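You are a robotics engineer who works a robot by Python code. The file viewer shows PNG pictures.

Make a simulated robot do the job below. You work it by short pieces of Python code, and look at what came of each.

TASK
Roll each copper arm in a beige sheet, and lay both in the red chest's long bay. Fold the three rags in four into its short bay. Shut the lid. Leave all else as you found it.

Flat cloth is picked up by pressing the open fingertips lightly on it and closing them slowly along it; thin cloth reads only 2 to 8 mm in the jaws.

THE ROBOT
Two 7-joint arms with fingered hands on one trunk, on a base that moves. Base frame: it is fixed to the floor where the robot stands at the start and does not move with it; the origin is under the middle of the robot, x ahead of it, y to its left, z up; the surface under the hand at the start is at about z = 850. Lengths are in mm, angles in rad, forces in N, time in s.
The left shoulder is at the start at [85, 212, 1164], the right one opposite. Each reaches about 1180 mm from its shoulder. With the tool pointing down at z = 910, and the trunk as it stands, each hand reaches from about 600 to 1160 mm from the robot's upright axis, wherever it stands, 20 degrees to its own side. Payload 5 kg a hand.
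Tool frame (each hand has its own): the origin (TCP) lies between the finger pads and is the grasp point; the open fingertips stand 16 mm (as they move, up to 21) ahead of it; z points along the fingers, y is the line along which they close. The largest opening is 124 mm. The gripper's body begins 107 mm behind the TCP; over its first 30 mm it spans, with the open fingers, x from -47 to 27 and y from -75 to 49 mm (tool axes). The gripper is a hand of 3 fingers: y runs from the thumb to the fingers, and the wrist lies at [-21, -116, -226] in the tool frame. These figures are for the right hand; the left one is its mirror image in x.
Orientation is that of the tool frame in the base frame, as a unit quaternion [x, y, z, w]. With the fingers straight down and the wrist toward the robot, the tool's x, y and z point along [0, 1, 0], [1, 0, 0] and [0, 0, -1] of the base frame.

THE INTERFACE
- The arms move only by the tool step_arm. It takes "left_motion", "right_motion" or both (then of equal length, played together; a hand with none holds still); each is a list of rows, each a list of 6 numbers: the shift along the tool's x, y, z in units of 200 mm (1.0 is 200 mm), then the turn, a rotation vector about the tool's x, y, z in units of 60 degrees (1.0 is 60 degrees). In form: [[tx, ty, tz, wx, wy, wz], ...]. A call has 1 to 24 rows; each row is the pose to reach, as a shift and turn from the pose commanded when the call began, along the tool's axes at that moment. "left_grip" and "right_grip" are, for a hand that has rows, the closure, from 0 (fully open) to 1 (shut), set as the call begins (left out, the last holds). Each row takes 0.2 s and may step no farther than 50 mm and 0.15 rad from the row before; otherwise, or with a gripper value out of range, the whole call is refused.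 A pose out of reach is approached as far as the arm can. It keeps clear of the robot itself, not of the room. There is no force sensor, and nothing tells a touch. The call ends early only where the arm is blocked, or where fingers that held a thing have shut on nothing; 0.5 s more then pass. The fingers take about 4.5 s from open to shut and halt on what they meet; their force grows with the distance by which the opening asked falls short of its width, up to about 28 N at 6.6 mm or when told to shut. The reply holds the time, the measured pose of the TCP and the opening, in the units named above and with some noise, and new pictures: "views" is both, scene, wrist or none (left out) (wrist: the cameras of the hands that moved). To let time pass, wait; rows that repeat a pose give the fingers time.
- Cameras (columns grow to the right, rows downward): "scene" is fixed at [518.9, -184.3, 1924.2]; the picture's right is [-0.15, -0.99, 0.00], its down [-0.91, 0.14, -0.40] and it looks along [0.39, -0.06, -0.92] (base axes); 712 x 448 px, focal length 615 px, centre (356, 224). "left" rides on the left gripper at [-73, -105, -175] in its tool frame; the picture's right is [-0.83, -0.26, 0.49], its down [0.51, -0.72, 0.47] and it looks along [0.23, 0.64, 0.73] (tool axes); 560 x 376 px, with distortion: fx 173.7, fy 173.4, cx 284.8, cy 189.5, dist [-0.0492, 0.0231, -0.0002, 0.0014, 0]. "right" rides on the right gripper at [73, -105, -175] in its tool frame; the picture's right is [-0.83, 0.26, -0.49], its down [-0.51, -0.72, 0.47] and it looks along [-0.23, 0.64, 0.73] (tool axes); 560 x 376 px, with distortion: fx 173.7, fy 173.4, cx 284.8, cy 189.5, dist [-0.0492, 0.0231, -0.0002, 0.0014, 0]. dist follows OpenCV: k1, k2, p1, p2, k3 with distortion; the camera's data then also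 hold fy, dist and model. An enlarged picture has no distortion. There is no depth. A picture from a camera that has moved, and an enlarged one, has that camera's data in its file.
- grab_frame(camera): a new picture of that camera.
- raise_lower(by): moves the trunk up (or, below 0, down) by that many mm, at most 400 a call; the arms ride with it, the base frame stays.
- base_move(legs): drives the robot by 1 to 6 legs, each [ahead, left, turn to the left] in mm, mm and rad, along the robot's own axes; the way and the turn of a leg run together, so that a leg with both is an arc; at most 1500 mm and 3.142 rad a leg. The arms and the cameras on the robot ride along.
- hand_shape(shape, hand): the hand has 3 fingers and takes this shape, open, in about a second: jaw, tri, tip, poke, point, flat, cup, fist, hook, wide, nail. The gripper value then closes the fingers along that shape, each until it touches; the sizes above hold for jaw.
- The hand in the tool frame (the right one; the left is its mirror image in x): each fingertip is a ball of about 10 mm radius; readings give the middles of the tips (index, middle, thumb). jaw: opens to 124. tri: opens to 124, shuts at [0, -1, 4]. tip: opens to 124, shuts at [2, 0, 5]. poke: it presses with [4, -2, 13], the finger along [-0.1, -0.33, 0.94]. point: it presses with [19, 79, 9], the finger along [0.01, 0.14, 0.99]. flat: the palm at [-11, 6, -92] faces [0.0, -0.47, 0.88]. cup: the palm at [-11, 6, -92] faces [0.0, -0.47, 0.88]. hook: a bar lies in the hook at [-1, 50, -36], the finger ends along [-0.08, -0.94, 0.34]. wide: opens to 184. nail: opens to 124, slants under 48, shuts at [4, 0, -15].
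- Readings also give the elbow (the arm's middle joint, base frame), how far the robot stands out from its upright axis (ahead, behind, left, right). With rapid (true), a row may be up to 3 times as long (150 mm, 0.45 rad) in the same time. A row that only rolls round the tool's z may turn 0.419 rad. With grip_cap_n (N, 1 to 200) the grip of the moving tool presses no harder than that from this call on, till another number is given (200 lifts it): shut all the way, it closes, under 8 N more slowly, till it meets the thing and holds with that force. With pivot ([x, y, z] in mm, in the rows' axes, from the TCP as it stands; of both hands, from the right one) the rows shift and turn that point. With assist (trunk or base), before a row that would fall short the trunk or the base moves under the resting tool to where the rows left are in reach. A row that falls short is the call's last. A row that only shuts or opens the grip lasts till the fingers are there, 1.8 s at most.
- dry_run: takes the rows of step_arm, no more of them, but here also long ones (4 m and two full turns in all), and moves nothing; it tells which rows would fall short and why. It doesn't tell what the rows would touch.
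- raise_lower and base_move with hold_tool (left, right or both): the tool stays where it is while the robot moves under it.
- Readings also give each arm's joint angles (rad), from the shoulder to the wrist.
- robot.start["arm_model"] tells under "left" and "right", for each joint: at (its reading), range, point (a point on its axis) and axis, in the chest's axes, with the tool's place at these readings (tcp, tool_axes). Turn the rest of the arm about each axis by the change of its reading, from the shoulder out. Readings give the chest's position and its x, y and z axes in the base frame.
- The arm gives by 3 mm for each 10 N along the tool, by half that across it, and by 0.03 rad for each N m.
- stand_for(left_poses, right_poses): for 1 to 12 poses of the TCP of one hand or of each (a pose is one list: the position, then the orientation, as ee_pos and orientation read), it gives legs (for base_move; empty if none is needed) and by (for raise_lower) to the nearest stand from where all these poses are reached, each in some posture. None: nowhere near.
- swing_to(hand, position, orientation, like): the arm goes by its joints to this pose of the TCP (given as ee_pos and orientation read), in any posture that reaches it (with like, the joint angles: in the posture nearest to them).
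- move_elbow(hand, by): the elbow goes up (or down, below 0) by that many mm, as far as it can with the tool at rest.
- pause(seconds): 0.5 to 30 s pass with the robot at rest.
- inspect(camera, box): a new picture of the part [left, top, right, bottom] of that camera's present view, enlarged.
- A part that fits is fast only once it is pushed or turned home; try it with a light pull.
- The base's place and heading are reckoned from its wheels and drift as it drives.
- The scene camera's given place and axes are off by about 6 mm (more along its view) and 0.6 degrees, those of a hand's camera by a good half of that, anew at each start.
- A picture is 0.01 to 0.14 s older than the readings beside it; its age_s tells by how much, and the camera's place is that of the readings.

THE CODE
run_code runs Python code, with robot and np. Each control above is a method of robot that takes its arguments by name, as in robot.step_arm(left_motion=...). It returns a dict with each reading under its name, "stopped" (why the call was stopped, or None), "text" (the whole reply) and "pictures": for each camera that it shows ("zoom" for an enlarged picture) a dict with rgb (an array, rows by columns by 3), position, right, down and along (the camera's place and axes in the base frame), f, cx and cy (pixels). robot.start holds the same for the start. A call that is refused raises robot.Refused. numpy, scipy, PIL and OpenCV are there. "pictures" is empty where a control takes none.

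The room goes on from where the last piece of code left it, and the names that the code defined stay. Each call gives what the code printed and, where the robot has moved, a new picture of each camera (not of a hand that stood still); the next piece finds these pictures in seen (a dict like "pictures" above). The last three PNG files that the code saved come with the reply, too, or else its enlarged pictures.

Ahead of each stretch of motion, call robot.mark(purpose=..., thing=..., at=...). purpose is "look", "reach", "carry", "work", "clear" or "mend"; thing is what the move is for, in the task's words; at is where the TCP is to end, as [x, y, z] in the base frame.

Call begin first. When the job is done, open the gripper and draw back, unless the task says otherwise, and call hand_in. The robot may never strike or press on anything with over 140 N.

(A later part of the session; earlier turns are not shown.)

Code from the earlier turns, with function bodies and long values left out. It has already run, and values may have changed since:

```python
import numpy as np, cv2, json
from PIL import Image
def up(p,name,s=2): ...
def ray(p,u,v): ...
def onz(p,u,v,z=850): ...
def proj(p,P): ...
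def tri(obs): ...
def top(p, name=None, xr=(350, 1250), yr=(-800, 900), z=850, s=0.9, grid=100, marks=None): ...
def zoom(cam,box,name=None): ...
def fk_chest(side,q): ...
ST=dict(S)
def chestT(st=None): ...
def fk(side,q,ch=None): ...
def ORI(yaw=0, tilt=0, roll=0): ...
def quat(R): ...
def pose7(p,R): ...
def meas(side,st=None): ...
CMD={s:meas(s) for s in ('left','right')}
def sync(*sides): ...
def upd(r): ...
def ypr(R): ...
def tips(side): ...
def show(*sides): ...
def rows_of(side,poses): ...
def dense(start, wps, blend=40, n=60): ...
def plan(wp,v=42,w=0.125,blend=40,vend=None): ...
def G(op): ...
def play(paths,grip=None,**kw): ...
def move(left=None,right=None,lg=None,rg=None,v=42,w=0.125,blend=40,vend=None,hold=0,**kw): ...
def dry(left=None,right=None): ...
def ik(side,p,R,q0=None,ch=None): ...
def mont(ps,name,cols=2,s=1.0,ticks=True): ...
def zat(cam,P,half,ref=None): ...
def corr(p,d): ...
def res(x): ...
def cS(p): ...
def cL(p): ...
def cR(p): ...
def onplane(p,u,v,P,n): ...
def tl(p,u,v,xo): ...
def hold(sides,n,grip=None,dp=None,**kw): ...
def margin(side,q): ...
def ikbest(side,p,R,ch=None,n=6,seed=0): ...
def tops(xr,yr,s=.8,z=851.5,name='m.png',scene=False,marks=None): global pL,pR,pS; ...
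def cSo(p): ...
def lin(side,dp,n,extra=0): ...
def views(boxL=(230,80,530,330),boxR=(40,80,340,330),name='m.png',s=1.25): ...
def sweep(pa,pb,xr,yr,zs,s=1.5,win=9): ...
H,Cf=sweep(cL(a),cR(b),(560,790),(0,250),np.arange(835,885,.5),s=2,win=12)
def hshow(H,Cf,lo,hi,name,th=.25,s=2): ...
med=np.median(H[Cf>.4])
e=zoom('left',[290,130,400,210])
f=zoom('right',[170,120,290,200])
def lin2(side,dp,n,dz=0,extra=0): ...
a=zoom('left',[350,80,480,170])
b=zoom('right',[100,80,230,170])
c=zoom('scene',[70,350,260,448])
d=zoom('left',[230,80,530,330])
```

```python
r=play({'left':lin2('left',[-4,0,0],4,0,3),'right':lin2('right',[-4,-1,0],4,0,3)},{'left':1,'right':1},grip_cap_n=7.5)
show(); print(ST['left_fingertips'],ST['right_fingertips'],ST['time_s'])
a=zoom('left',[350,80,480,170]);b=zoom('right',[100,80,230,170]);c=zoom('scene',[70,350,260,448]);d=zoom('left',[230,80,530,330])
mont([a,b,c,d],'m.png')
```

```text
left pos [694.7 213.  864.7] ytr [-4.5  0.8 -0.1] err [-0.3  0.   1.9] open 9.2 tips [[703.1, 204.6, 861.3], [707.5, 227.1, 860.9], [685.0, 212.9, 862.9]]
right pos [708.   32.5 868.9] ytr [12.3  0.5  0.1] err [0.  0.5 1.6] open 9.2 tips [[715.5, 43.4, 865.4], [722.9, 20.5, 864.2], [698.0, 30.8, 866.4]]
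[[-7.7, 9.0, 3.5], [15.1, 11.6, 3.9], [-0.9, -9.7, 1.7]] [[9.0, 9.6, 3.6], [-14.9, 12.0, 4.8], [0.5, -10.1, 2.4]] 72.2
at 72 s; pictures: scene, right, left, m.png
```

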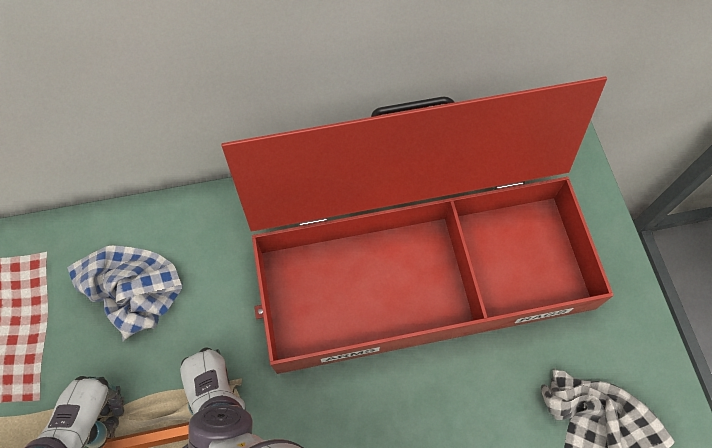

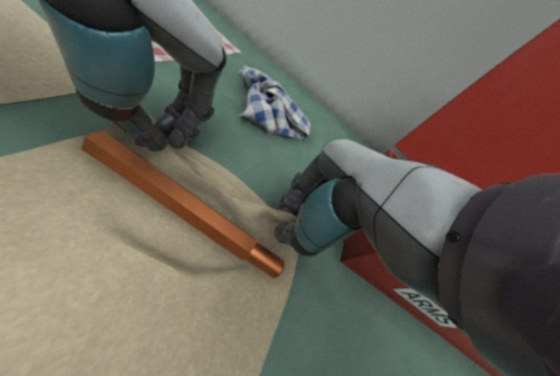

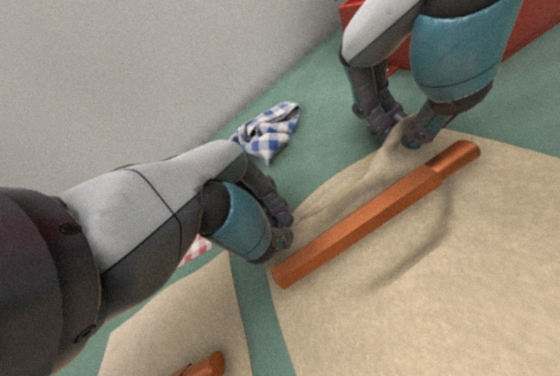

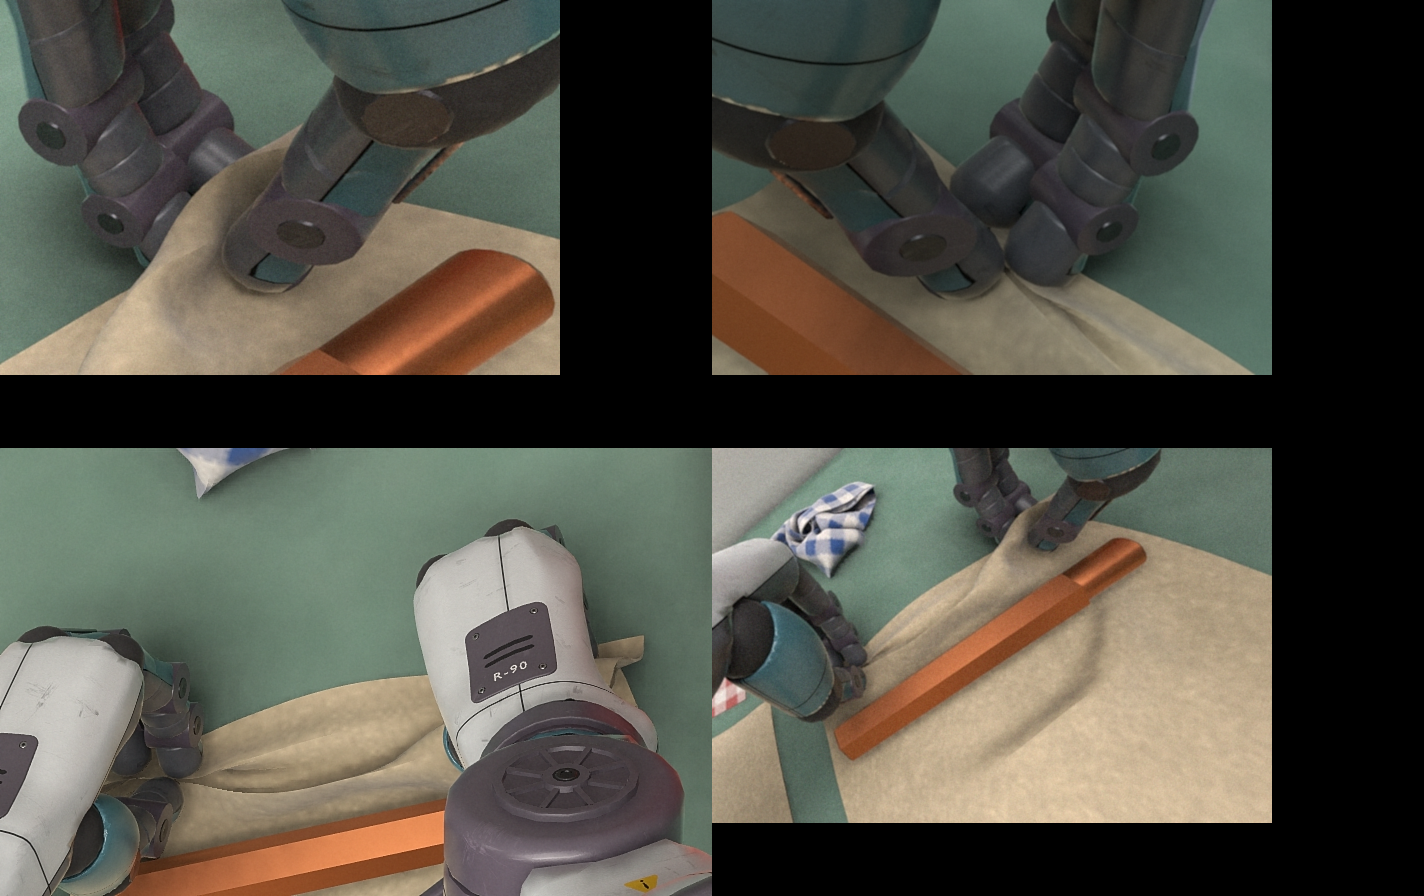

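```python
r=hold(['left','right'],4,{'left':1,'right':1},grip_cap_n=200)
show(); print(ST['left_fingertips'],ST['right_fingertips'],ST['time_s'])
robot.mark(purpose='work',thing='the first beige sheet, far edge',at=[715,125,892])
r=play({'left':lin('left',[10,0,28],5),'right':lin('right',[10,0,26],5)})
show(); print(ST['left_fingertips'],ST['right_fingertips'],ST['time_s'])
a=zoom('left',[350,80,480,170]);b=zoom('right',[100,80,230,170]);c=zoom('scene',[70,350,260,448]);d=zoom('left',[230,80,530,330])
mont([a,b,c,d],'m.png')
```

```text
left pos [694.1 212.9 865.5] ytr [-4.5  0.9 -0.2] err [-0.9 -0.1  2.7] open 2.4 tips [[700.2, 203.8, 861.3], [701.3, 227.2, 863.9], [690.5, 213.2, 865.5]]
right pos [707.2  32.2 869.5] ytr [12.3  0.5  0.1] err [-0.8  0.2  2.2] open 4.3 tips [[714.1, 44.0, 866.1], [716.8, 18.8, 866.4], [697.8, 32.6, 866.9]]
[[-8.6, 6.7, 4.3], [14.8, 6.0, 1.6], [0.0, -3.6, -0.1]] [[10.1, 9.2, 3.5], [-15.2, 6.5, 3.1], [2.4, -9.1, 2.5]] 73.5
left pos [704.4 213.5 890.6] ytr [-4.5  0.7 -0.1] err [-0.6  0.5 -0.2] open 1.6 tips [[713.0, 209.0, 885.9], [709.1, 229.2, 890.6], [701.3, 215.7, 890.6]]
right pos [717.5  31.7 893. ] ytr [12.3  0.3  0.1] err [-0.5 -0.3 -0.3] open 1.9 tips [[724.3, 43.5, 889.6], [726.5, 18.1, 890.0], [709.6, 32.4, 891.1]]
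[[-3.8, 8.9, 4.8], [16.0, 3.5, 0.0], [1.9, -3.3, 0.0]] [[10.1, 9.2, 3.5], [-15.2, 5.9, 3.0], [2.4, -7.6, 1.9]] 75.0
at 75 s; pictures: scene, right, left, m.png
```

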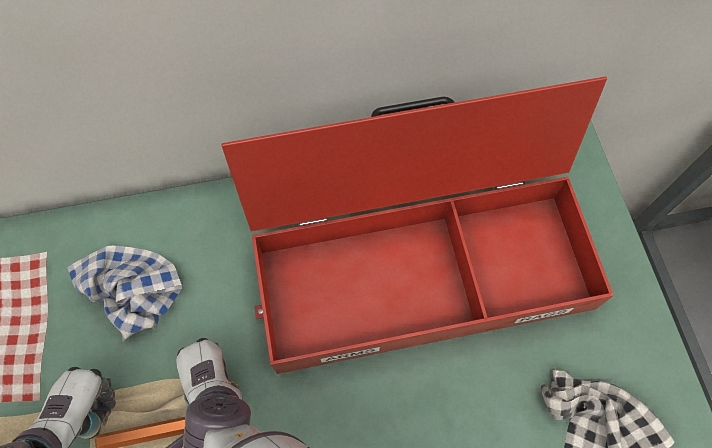

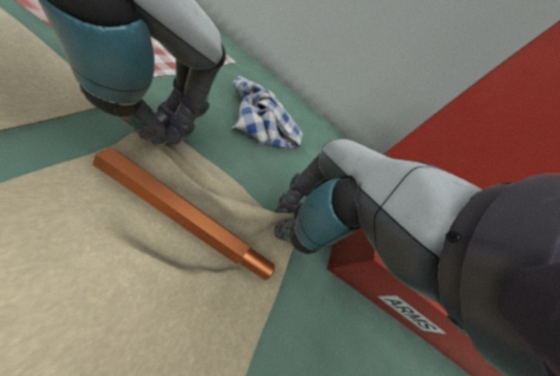

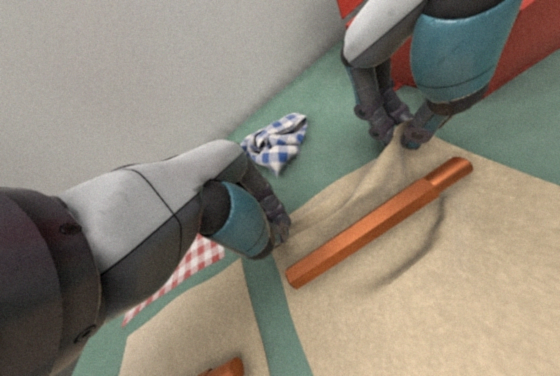

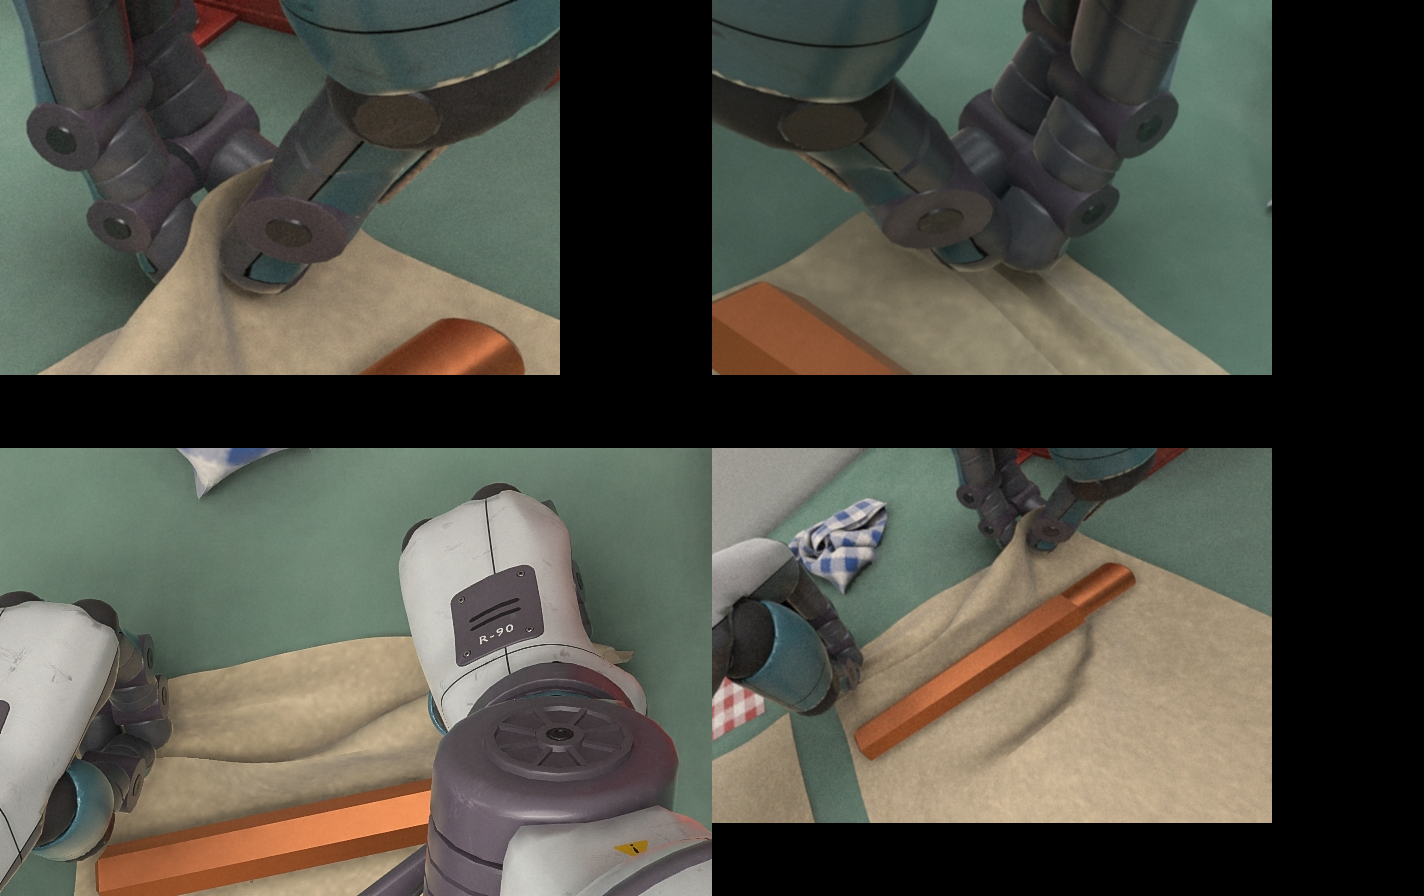

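```python
a=zoom('left',[225,195,325,285]);b=zoom('right',[115,105,215,185]);c=zoom('scene',[50,370,170,448]);d=zoom('right',[240,180,340,270])
mont([a,b,c,d],'m2.png')
tops((480,820),(-60,310),s=2,scene=False,marks=list(tips('left'))+list(tips('right')))
```

```text
at 75 s; pictures: m2.png, m.png
```

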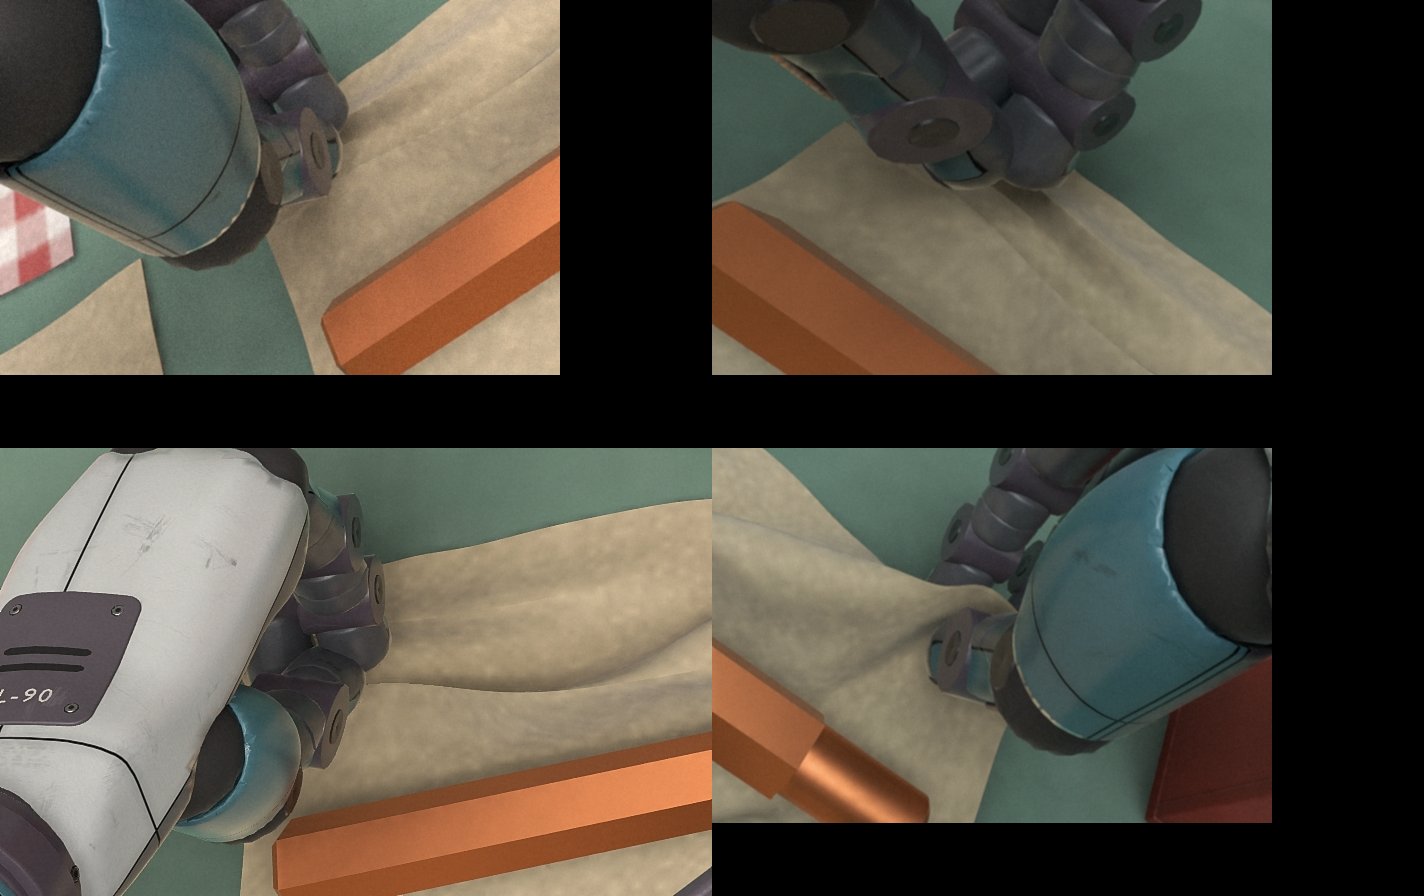

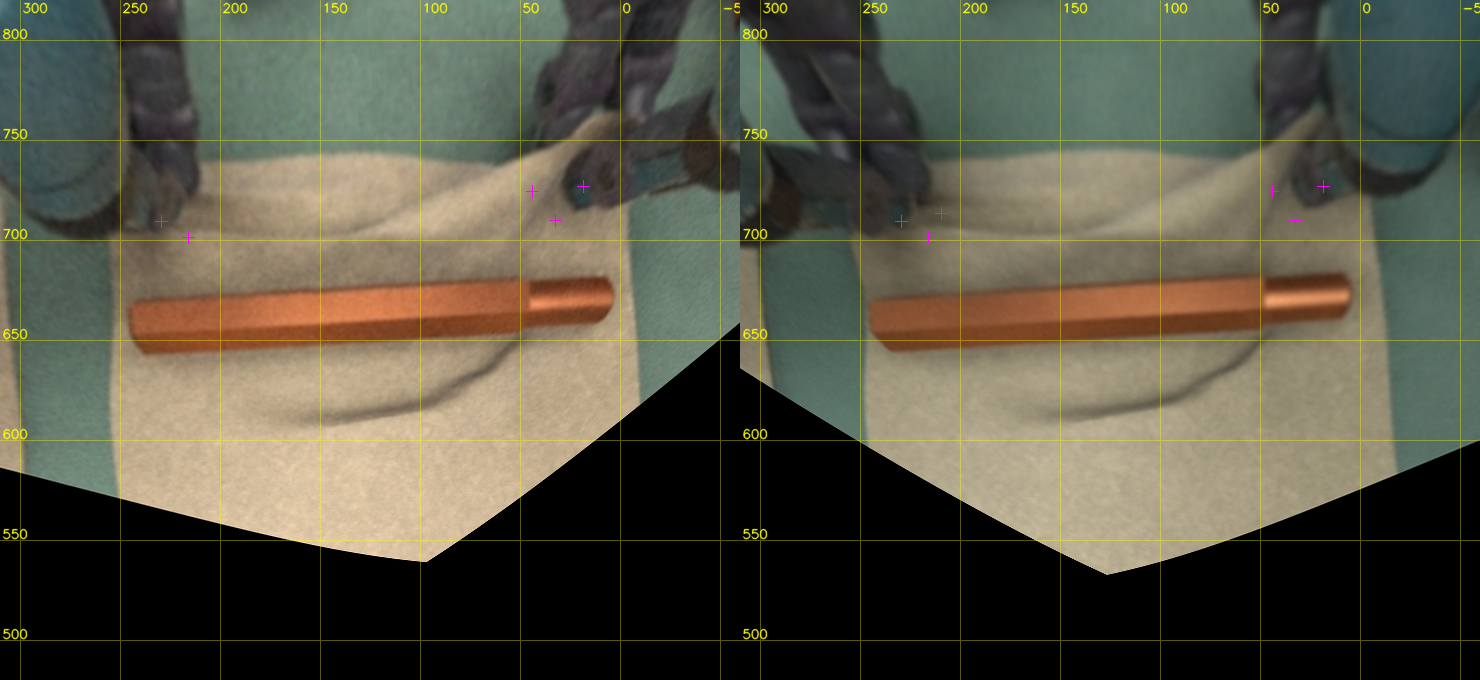

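```python
robot.mark(purpose='mend',thing='the first beige sheet, far edge',at=[706,208,865])
r=move(left=[((713,208,880),ORI(-4,2.5))],lg=G(42),v=2.5)
show('left')
r=move(left=[((714.5,208,864.5),ORI(-4,2.5))],v=8)
show('left')
b=zoom('right',[100,90,230,190])
r=play({'left':lin2('left',[-10,0,0],9,-1,0)},{'left':G(8)},grip_cap_n=7.5)
show('left'); print(ST['left_fingertips'])
b2=zoom('right',[100,90,230,190]);c=zoom('scene',[50,370,170,448]);a=zoom('left',[225,195,325,285])
mont([b,b2,c,a],'m.png')
```

```text
left pos [711.9 208.4 879.3] ytr [-4.4  2.6 -0.2] err [-1.1  0.4 -0.7] open 41.3 tips [[741.7, 197.5, 875.8], [744.3, 222.6, 876.0], [680.1, 211.2, 874.2]]
left pos [713.9 208.4 867.5] ytr [-4.5  2.5 -0.3] err [-0.6  0.4  3. ] open 41.6 tips [[743.7, 197.4, 864.0], [746.3, 222.5, 864.2], [681.9, 211.0, 863.3]]
left pos [704.6 207.7 865.9] ytr [-4.5  2.8 -0.2] err [ 0.1 -0.3  2.4] open 6.5 tips [[713.2, 199.3, 861.4], [716.6, 222.8, 862.0], [692.7, 208.9, 863.0]]
[[-7.7, 9.0, 5.0], [16.0, 10.6, 4.4], [0.3, -12.1, 2.3]]
at 80 s; pictures: scene, left, m.png
```

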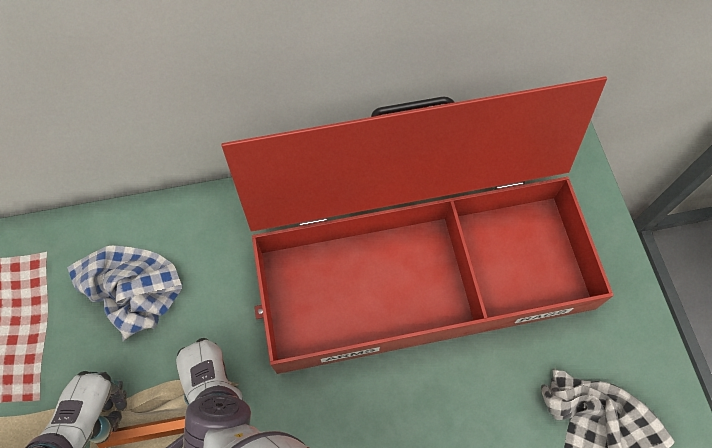

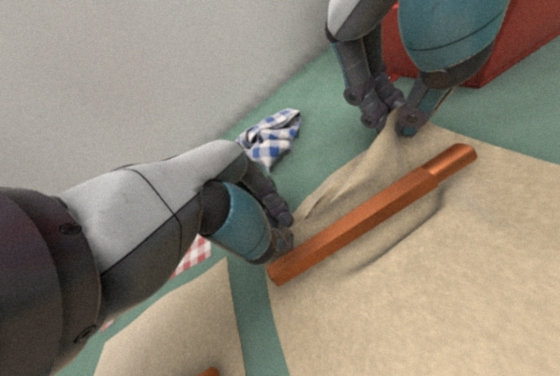

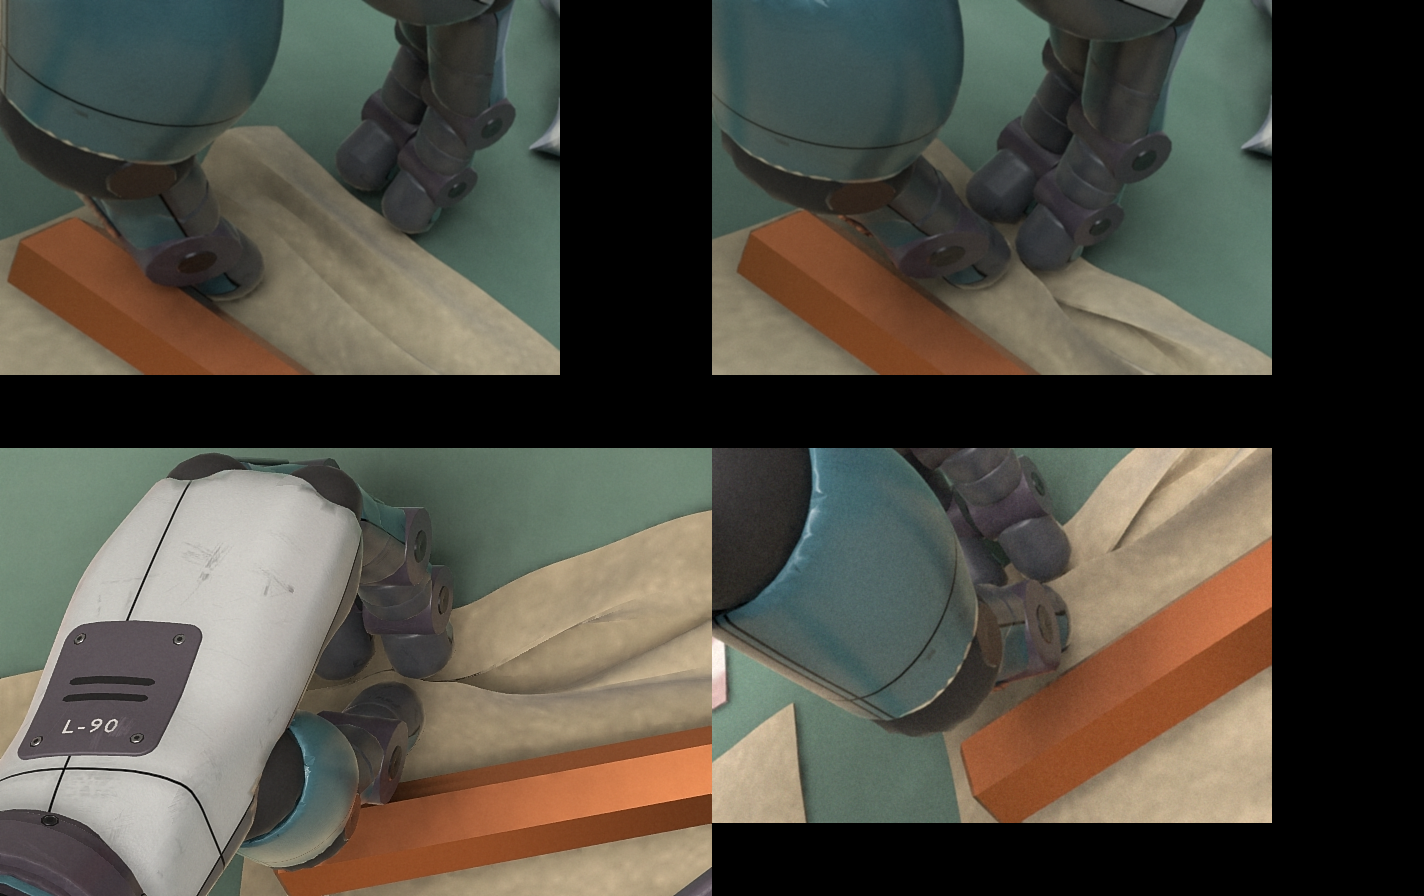

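```python
r=hold(['left'],4,{'left':1},grip_cap_n=200)
show('left'); print(ST['left_fingertips'])
r=play({'left':lin('left',[0,0,24],5)})
show(); print(ST['left_fingertips'])
b2=zoom('right',[100,80,230,180]);c=zoom('scene',[50,350,260,448]);a=zoom('left',[225,195,325,285]);d=zoom('left',[230,80,530,330])
mont([b2,c,a,d],'m.png')
```

```text
left pos [704.7 208.2 865.9] ytr [-4.5  2.8 -0.3] err [0.2 0.2 2.4] open 0.0 tips [[706.9, 197.4, 862.4], [708.7, 222.8, 863.9], [701.1, 209.5, 865.7]]
[[-10.6, 2.9, 3.7], [14.9, 2.7, 2.1], [1.0, -3.7, 0.0]]
left pos [703.4 208.3 887.4] ytr [-4.5  2.8 -0.2] err [-1.1  0.3 -0.1] open 0.0 tips [[706.6, 199.8, 882.8], [705.6, 224.1, 884.0], [699.9, 210.2, 886.4]]
right pos [717.9  31.8 892.9] ytr [12.3  0.3  0.1] err [-0.1 -0.2 -0.4] open 1.9 tips [[724.7, 43.6, 889.5], [726.9, 18.2, 889.9], [710.0, 32.5, 891.0]]
[[-8.2, 3.6, 4.8], [15.9, 0.8, 3.4], [1.6, -3.7, 0.8]]
at 83 s; pictures: scene, left, m.png
```

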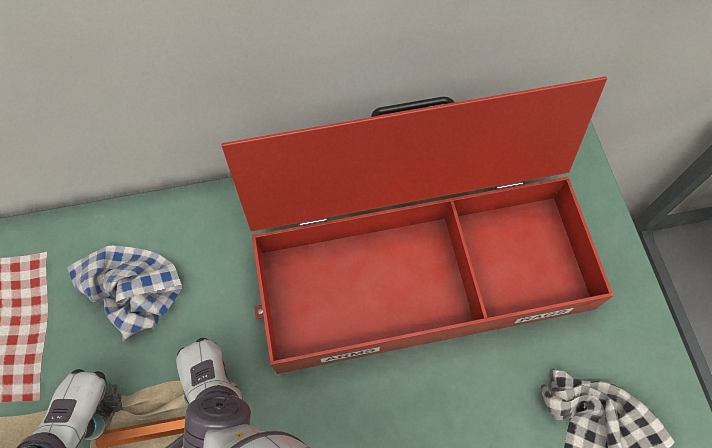

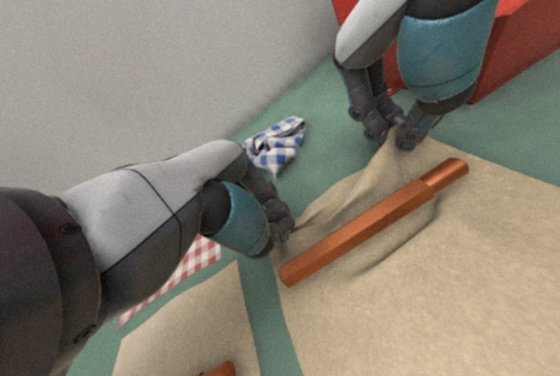

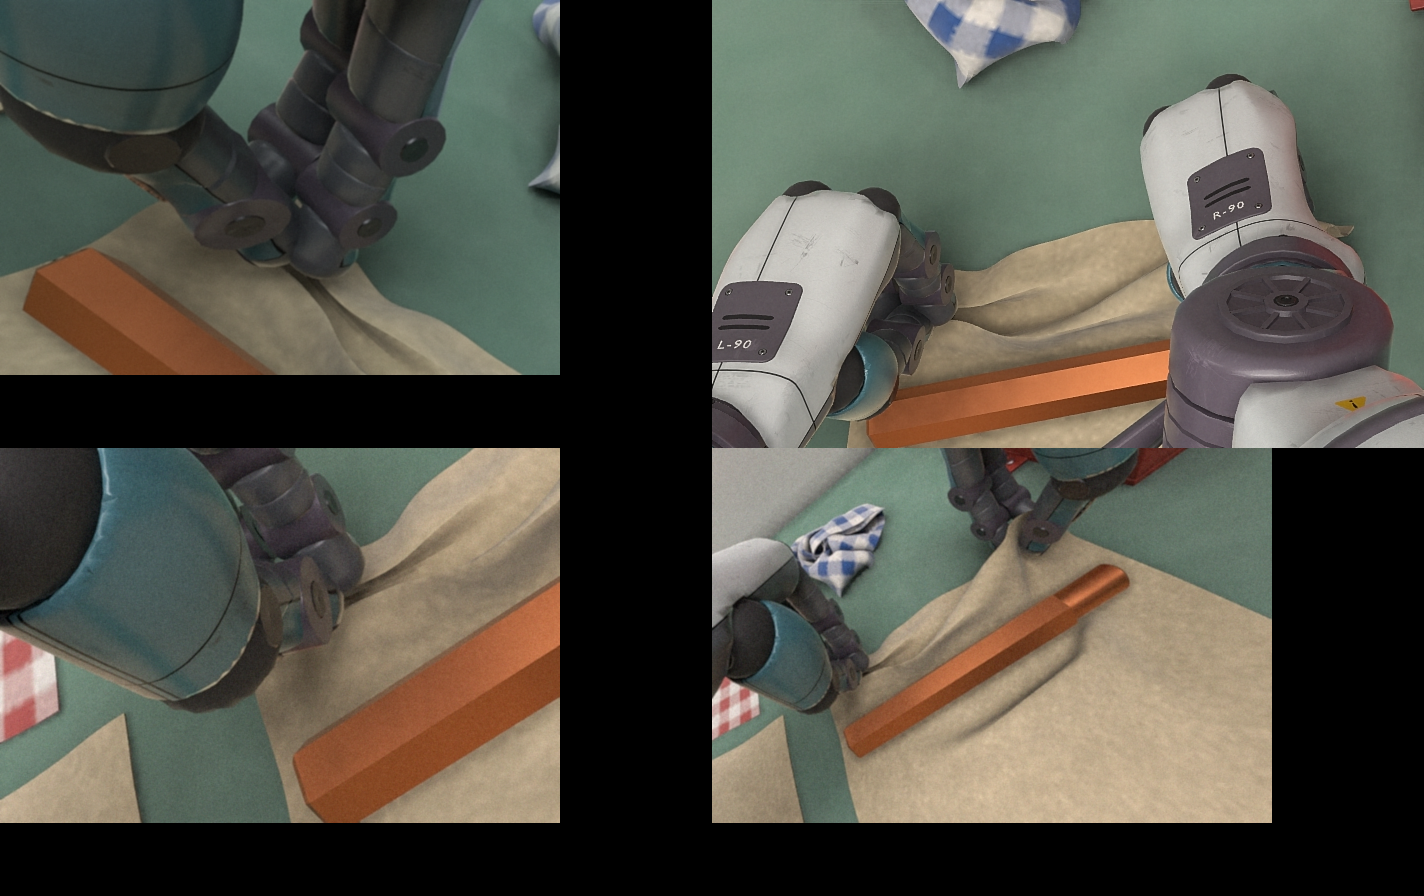

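```python
a=zoom('left',[250,90,480,300]);b=zoom('right',[90,100,320,290]);c=zoom('scene',[70,350,260,448])
ts=[top(p,None,xr=(630,780),yr=(-20,280),s=4,z=851.5,grid=20) for p in (cL(a),cR(b),cSo(c))]
mont(ts,'m.png',cols=1)
```

```text
at 83 s; pictures: m.png
```

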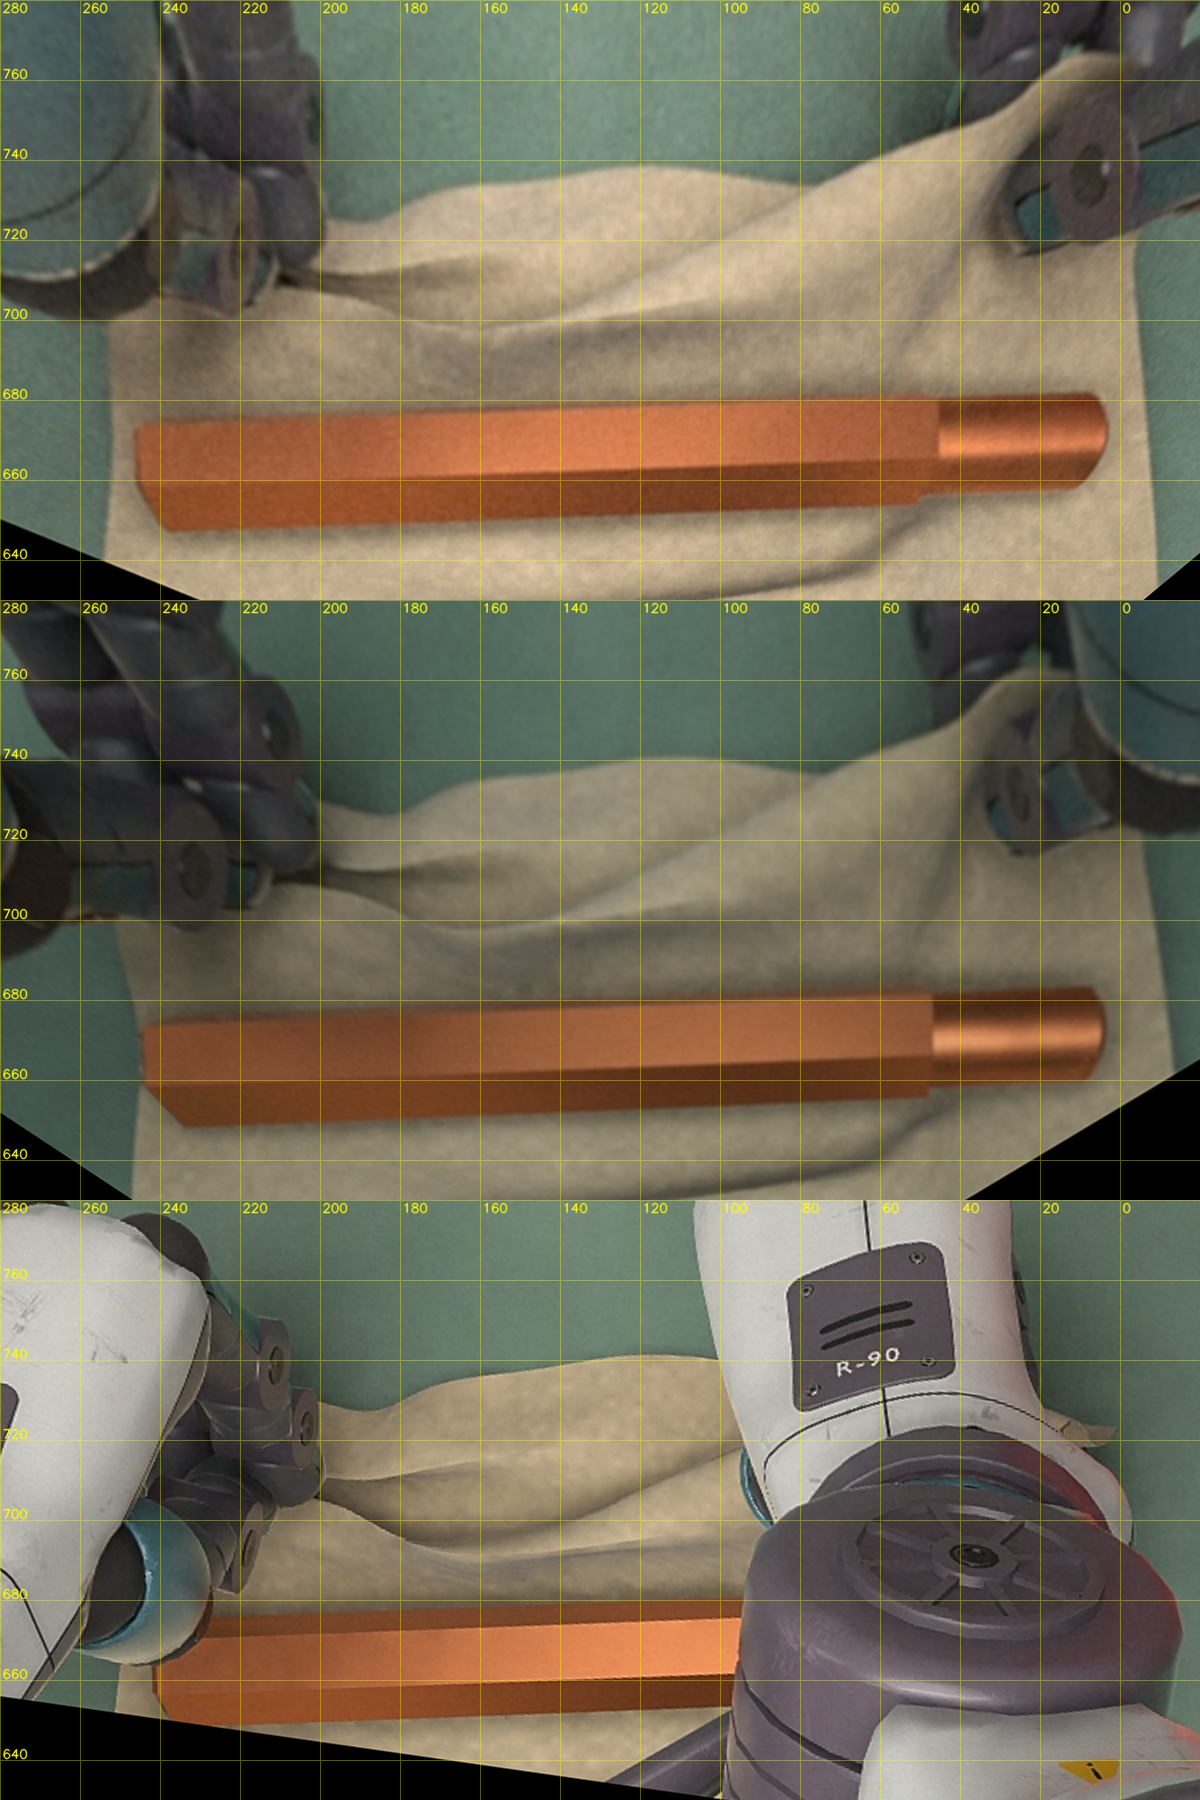

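```python
robot.mark(purpose='work',thing='the first beige sheet, flap over the arm',at=[650,30,903])
r=move(right=[((702,31,907),ORI(12,4)),((682,30,917),ORI(12,10)),((662,30,912),ORI(12,16)),((649,30,902),ORI(12,20))],left=[((705,210,897),ORI(-5,2)),((707,212,903),ORI(-6,2)),((708,214,906),ORI(-7,2)),((709,215,908),ORI(-8,2))],lg=G(60),v=9,w=0.06,blend=10)
show()
def look3(xr,yr,s=3,bl=(250,90,520,330),br=(50,90,320,330),bs=(70,340,270,448),z=851.5):
    a=zoom('left',bl);b=zoom('right',br);c=zoom('scene',bs)
    ts=[top(p,None,xr=xr,yr=yr,s=s,z=z,grid=20) for p in (cL(a),cR(b),cSo(c))]
    mont(ts,'m.png',cols=1); mont([a,b],'m2.png',s=1.25); return a,b,c
look3((600,770),(-30,290));
```

```text
left pos [708.7 215.4 907.2] ytr [-8.2  2.4 -0.1] err [-0.3  0.4 -0.8] open 59.9 tips [[747.5, 201.4, 902.6], [750.8, 223.8, 904.0], [667.9, 221.2, 902.7]]
right pos [648.9  29.3 902.2] ytr [12.2 19.7 -0.1] err [-0.1 -0.7  0.2] open 1.6 tips [[656.4, 41.2, 902.0], [658.5, 15.8, 901.4], [642.0, 30.3, 897.8]]
at 86 s; pictures: scene, right, left, m.png, m2.png
```

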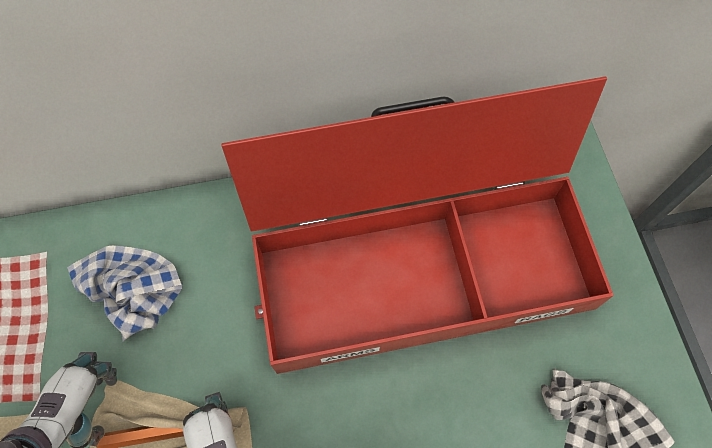

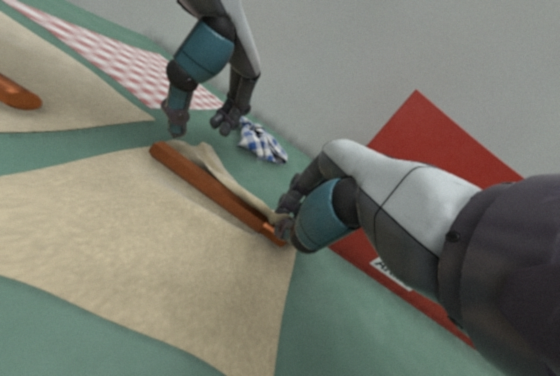

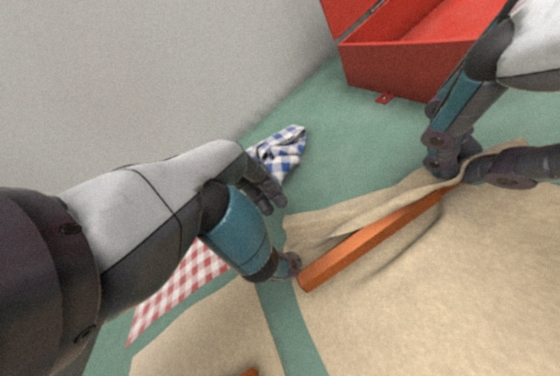

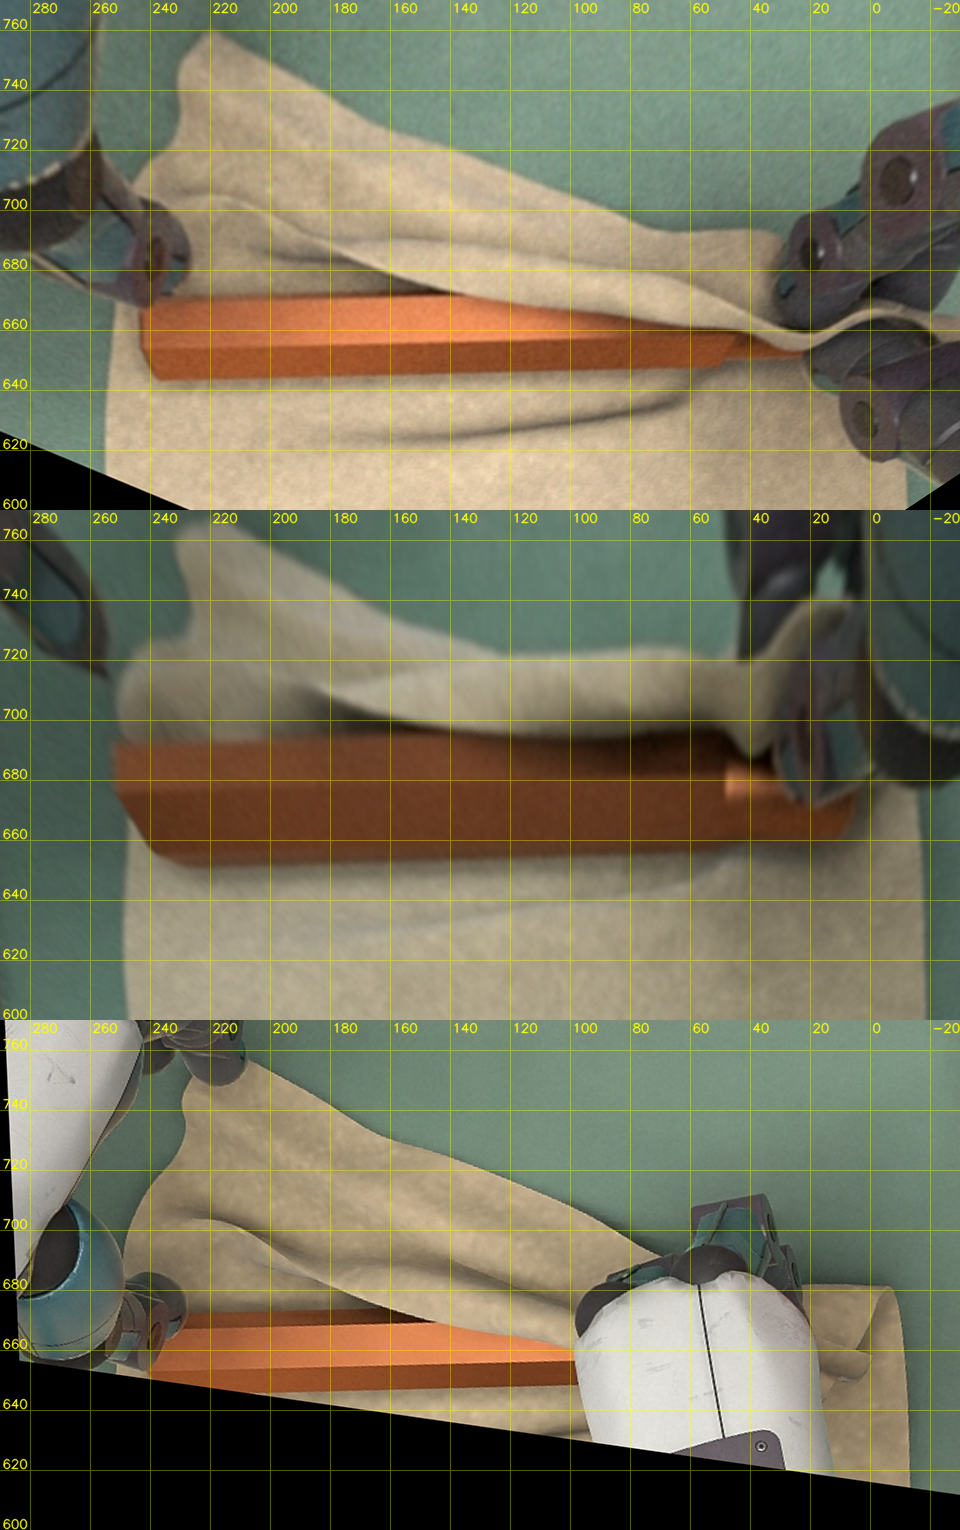

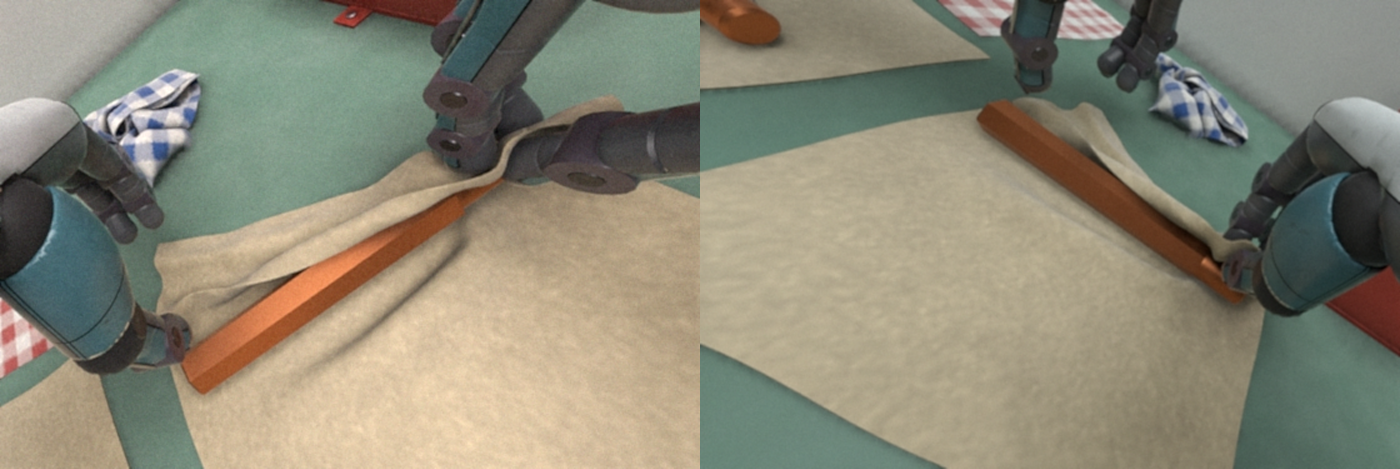

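```python
robot.mark(purpose='reach',thing='the first beige sheet, left end of the flap',at=[694,208,868])
sync('left')
r=move(left=[((716,208,892),ORI(-6,-6)),((715,208,871.5),ORI(-5,-10))],lg=G(48),v=9,w=0.06,blend=8)
show('left')
b=zoom('right',[130,70,260,180]);c=zoom('scene',[50,360,190,448])
r=move(left=[((704.5,209,868.5),ORI(-5,-8))],lg=G(26),v=3.2,w=0.06,vend=.7,grip_cap_n=7.5)
show('left')
b2=zoom('right',[130,70,260,180]);c2=zoom('scene',[50,360,190,448]);mont([b,c,b2,c2],'m.png')
```

```text
left pos [715.1 208.2 872.2] ytr [ -5.2 -10.1  -0.1] err [0.1 0.2 0.7] open 48.3 tips [[746.4, 197.5, 861.2], [749.1, 220.3, 860.2], [679.8, 211.4, 875.0]]
left pos [703.7 209.2 868.2] ytr [-5.2 -8.3 -0.1] err [-0.8  0.2 -0.3] open 26.2 tips [[720.5, 198.4, 862.6], [724.0, 222.2, 861.1], [684.3, 210.7, 869.1]]
at 89 s; pictures: scene, left, m.png
```

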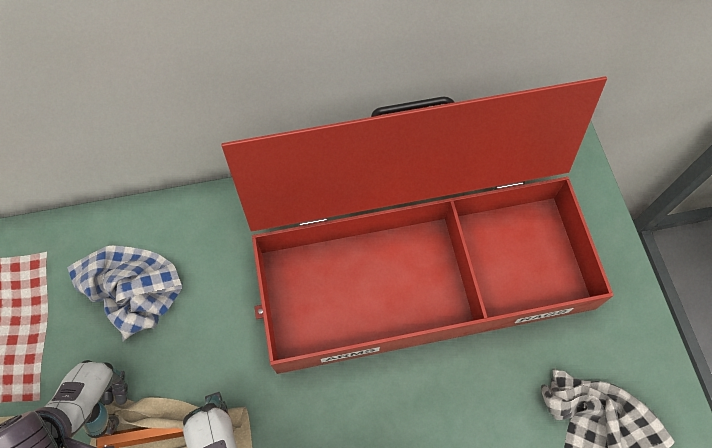

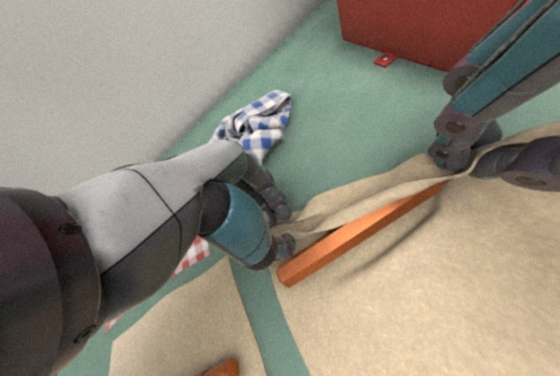

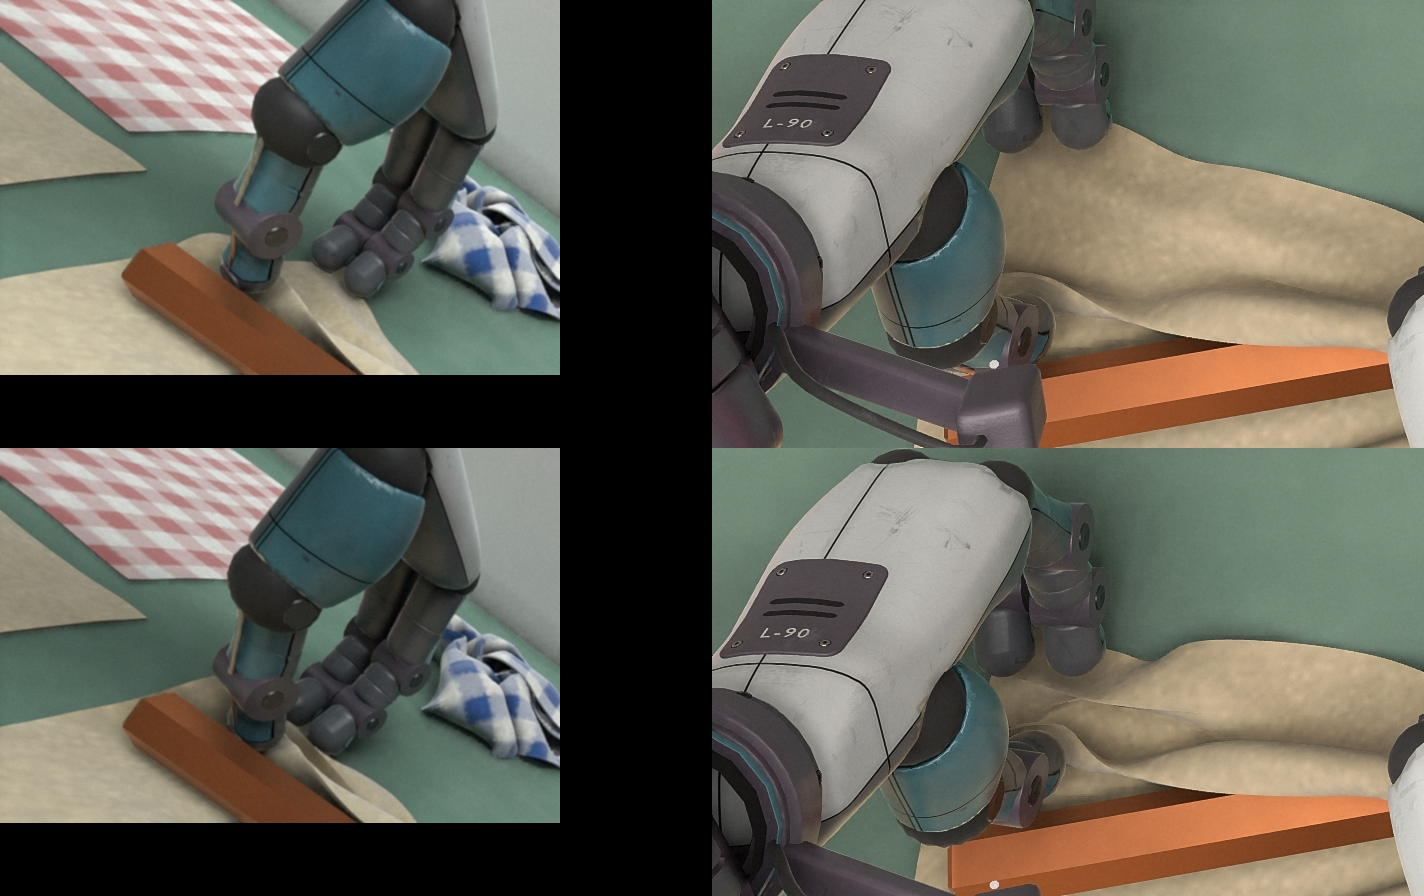

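```python
r=move(left=[((697,209.5,866.5),ORI(-5,-3))],lg=1,v=2.5,w=0.06,vend=.7,hold=2,grip_cap_n=200)
show('left'); print(ST['left_fingertips'])
r=move(left=[((692,209.5,888),ORI(-5,0))],v=7)
show('left'); print(ST['left_fingertips'])
b2=zoom('right',[130,70,260,180]);c2=zoom('scene',[50,360,190,448]);a=zoom('left',[225,195,325,285]);d=zoom('left',[230,80,560,330]);mont([b2,c2,a,d],'m.png')
```

```text
left pos [696.1 209.8 867.4] ytr [-5.2 -3.5  0.1] err [-0.9  0.3  0.9] open 2.7 tips [[703.8, 201.1, 862.6], [699.7, 224.2, 866.4], [693.9, 209.5, 868.0]]
[[-8.0, 8.7, 4.3], [14.7, 2.3, 0.9], [-0.5, -2.2, -0.5]]
left pos [691.8 210.7 888.1] ytr [-5.3 -0.2 -0. ] err [-0.2  1.2  0.1] open 1.1 tips [[698.9, 200.4, 883.5], [694.3, 225.8, 887.1], [690.1, 209.8, 887.8]]
[[-9.6, 8.0, 4.6], [15.3, 1.1, 1.0], [-1.1, -1.6, 0.3]]
at 92 s; pictures: scene, left, m.png
```

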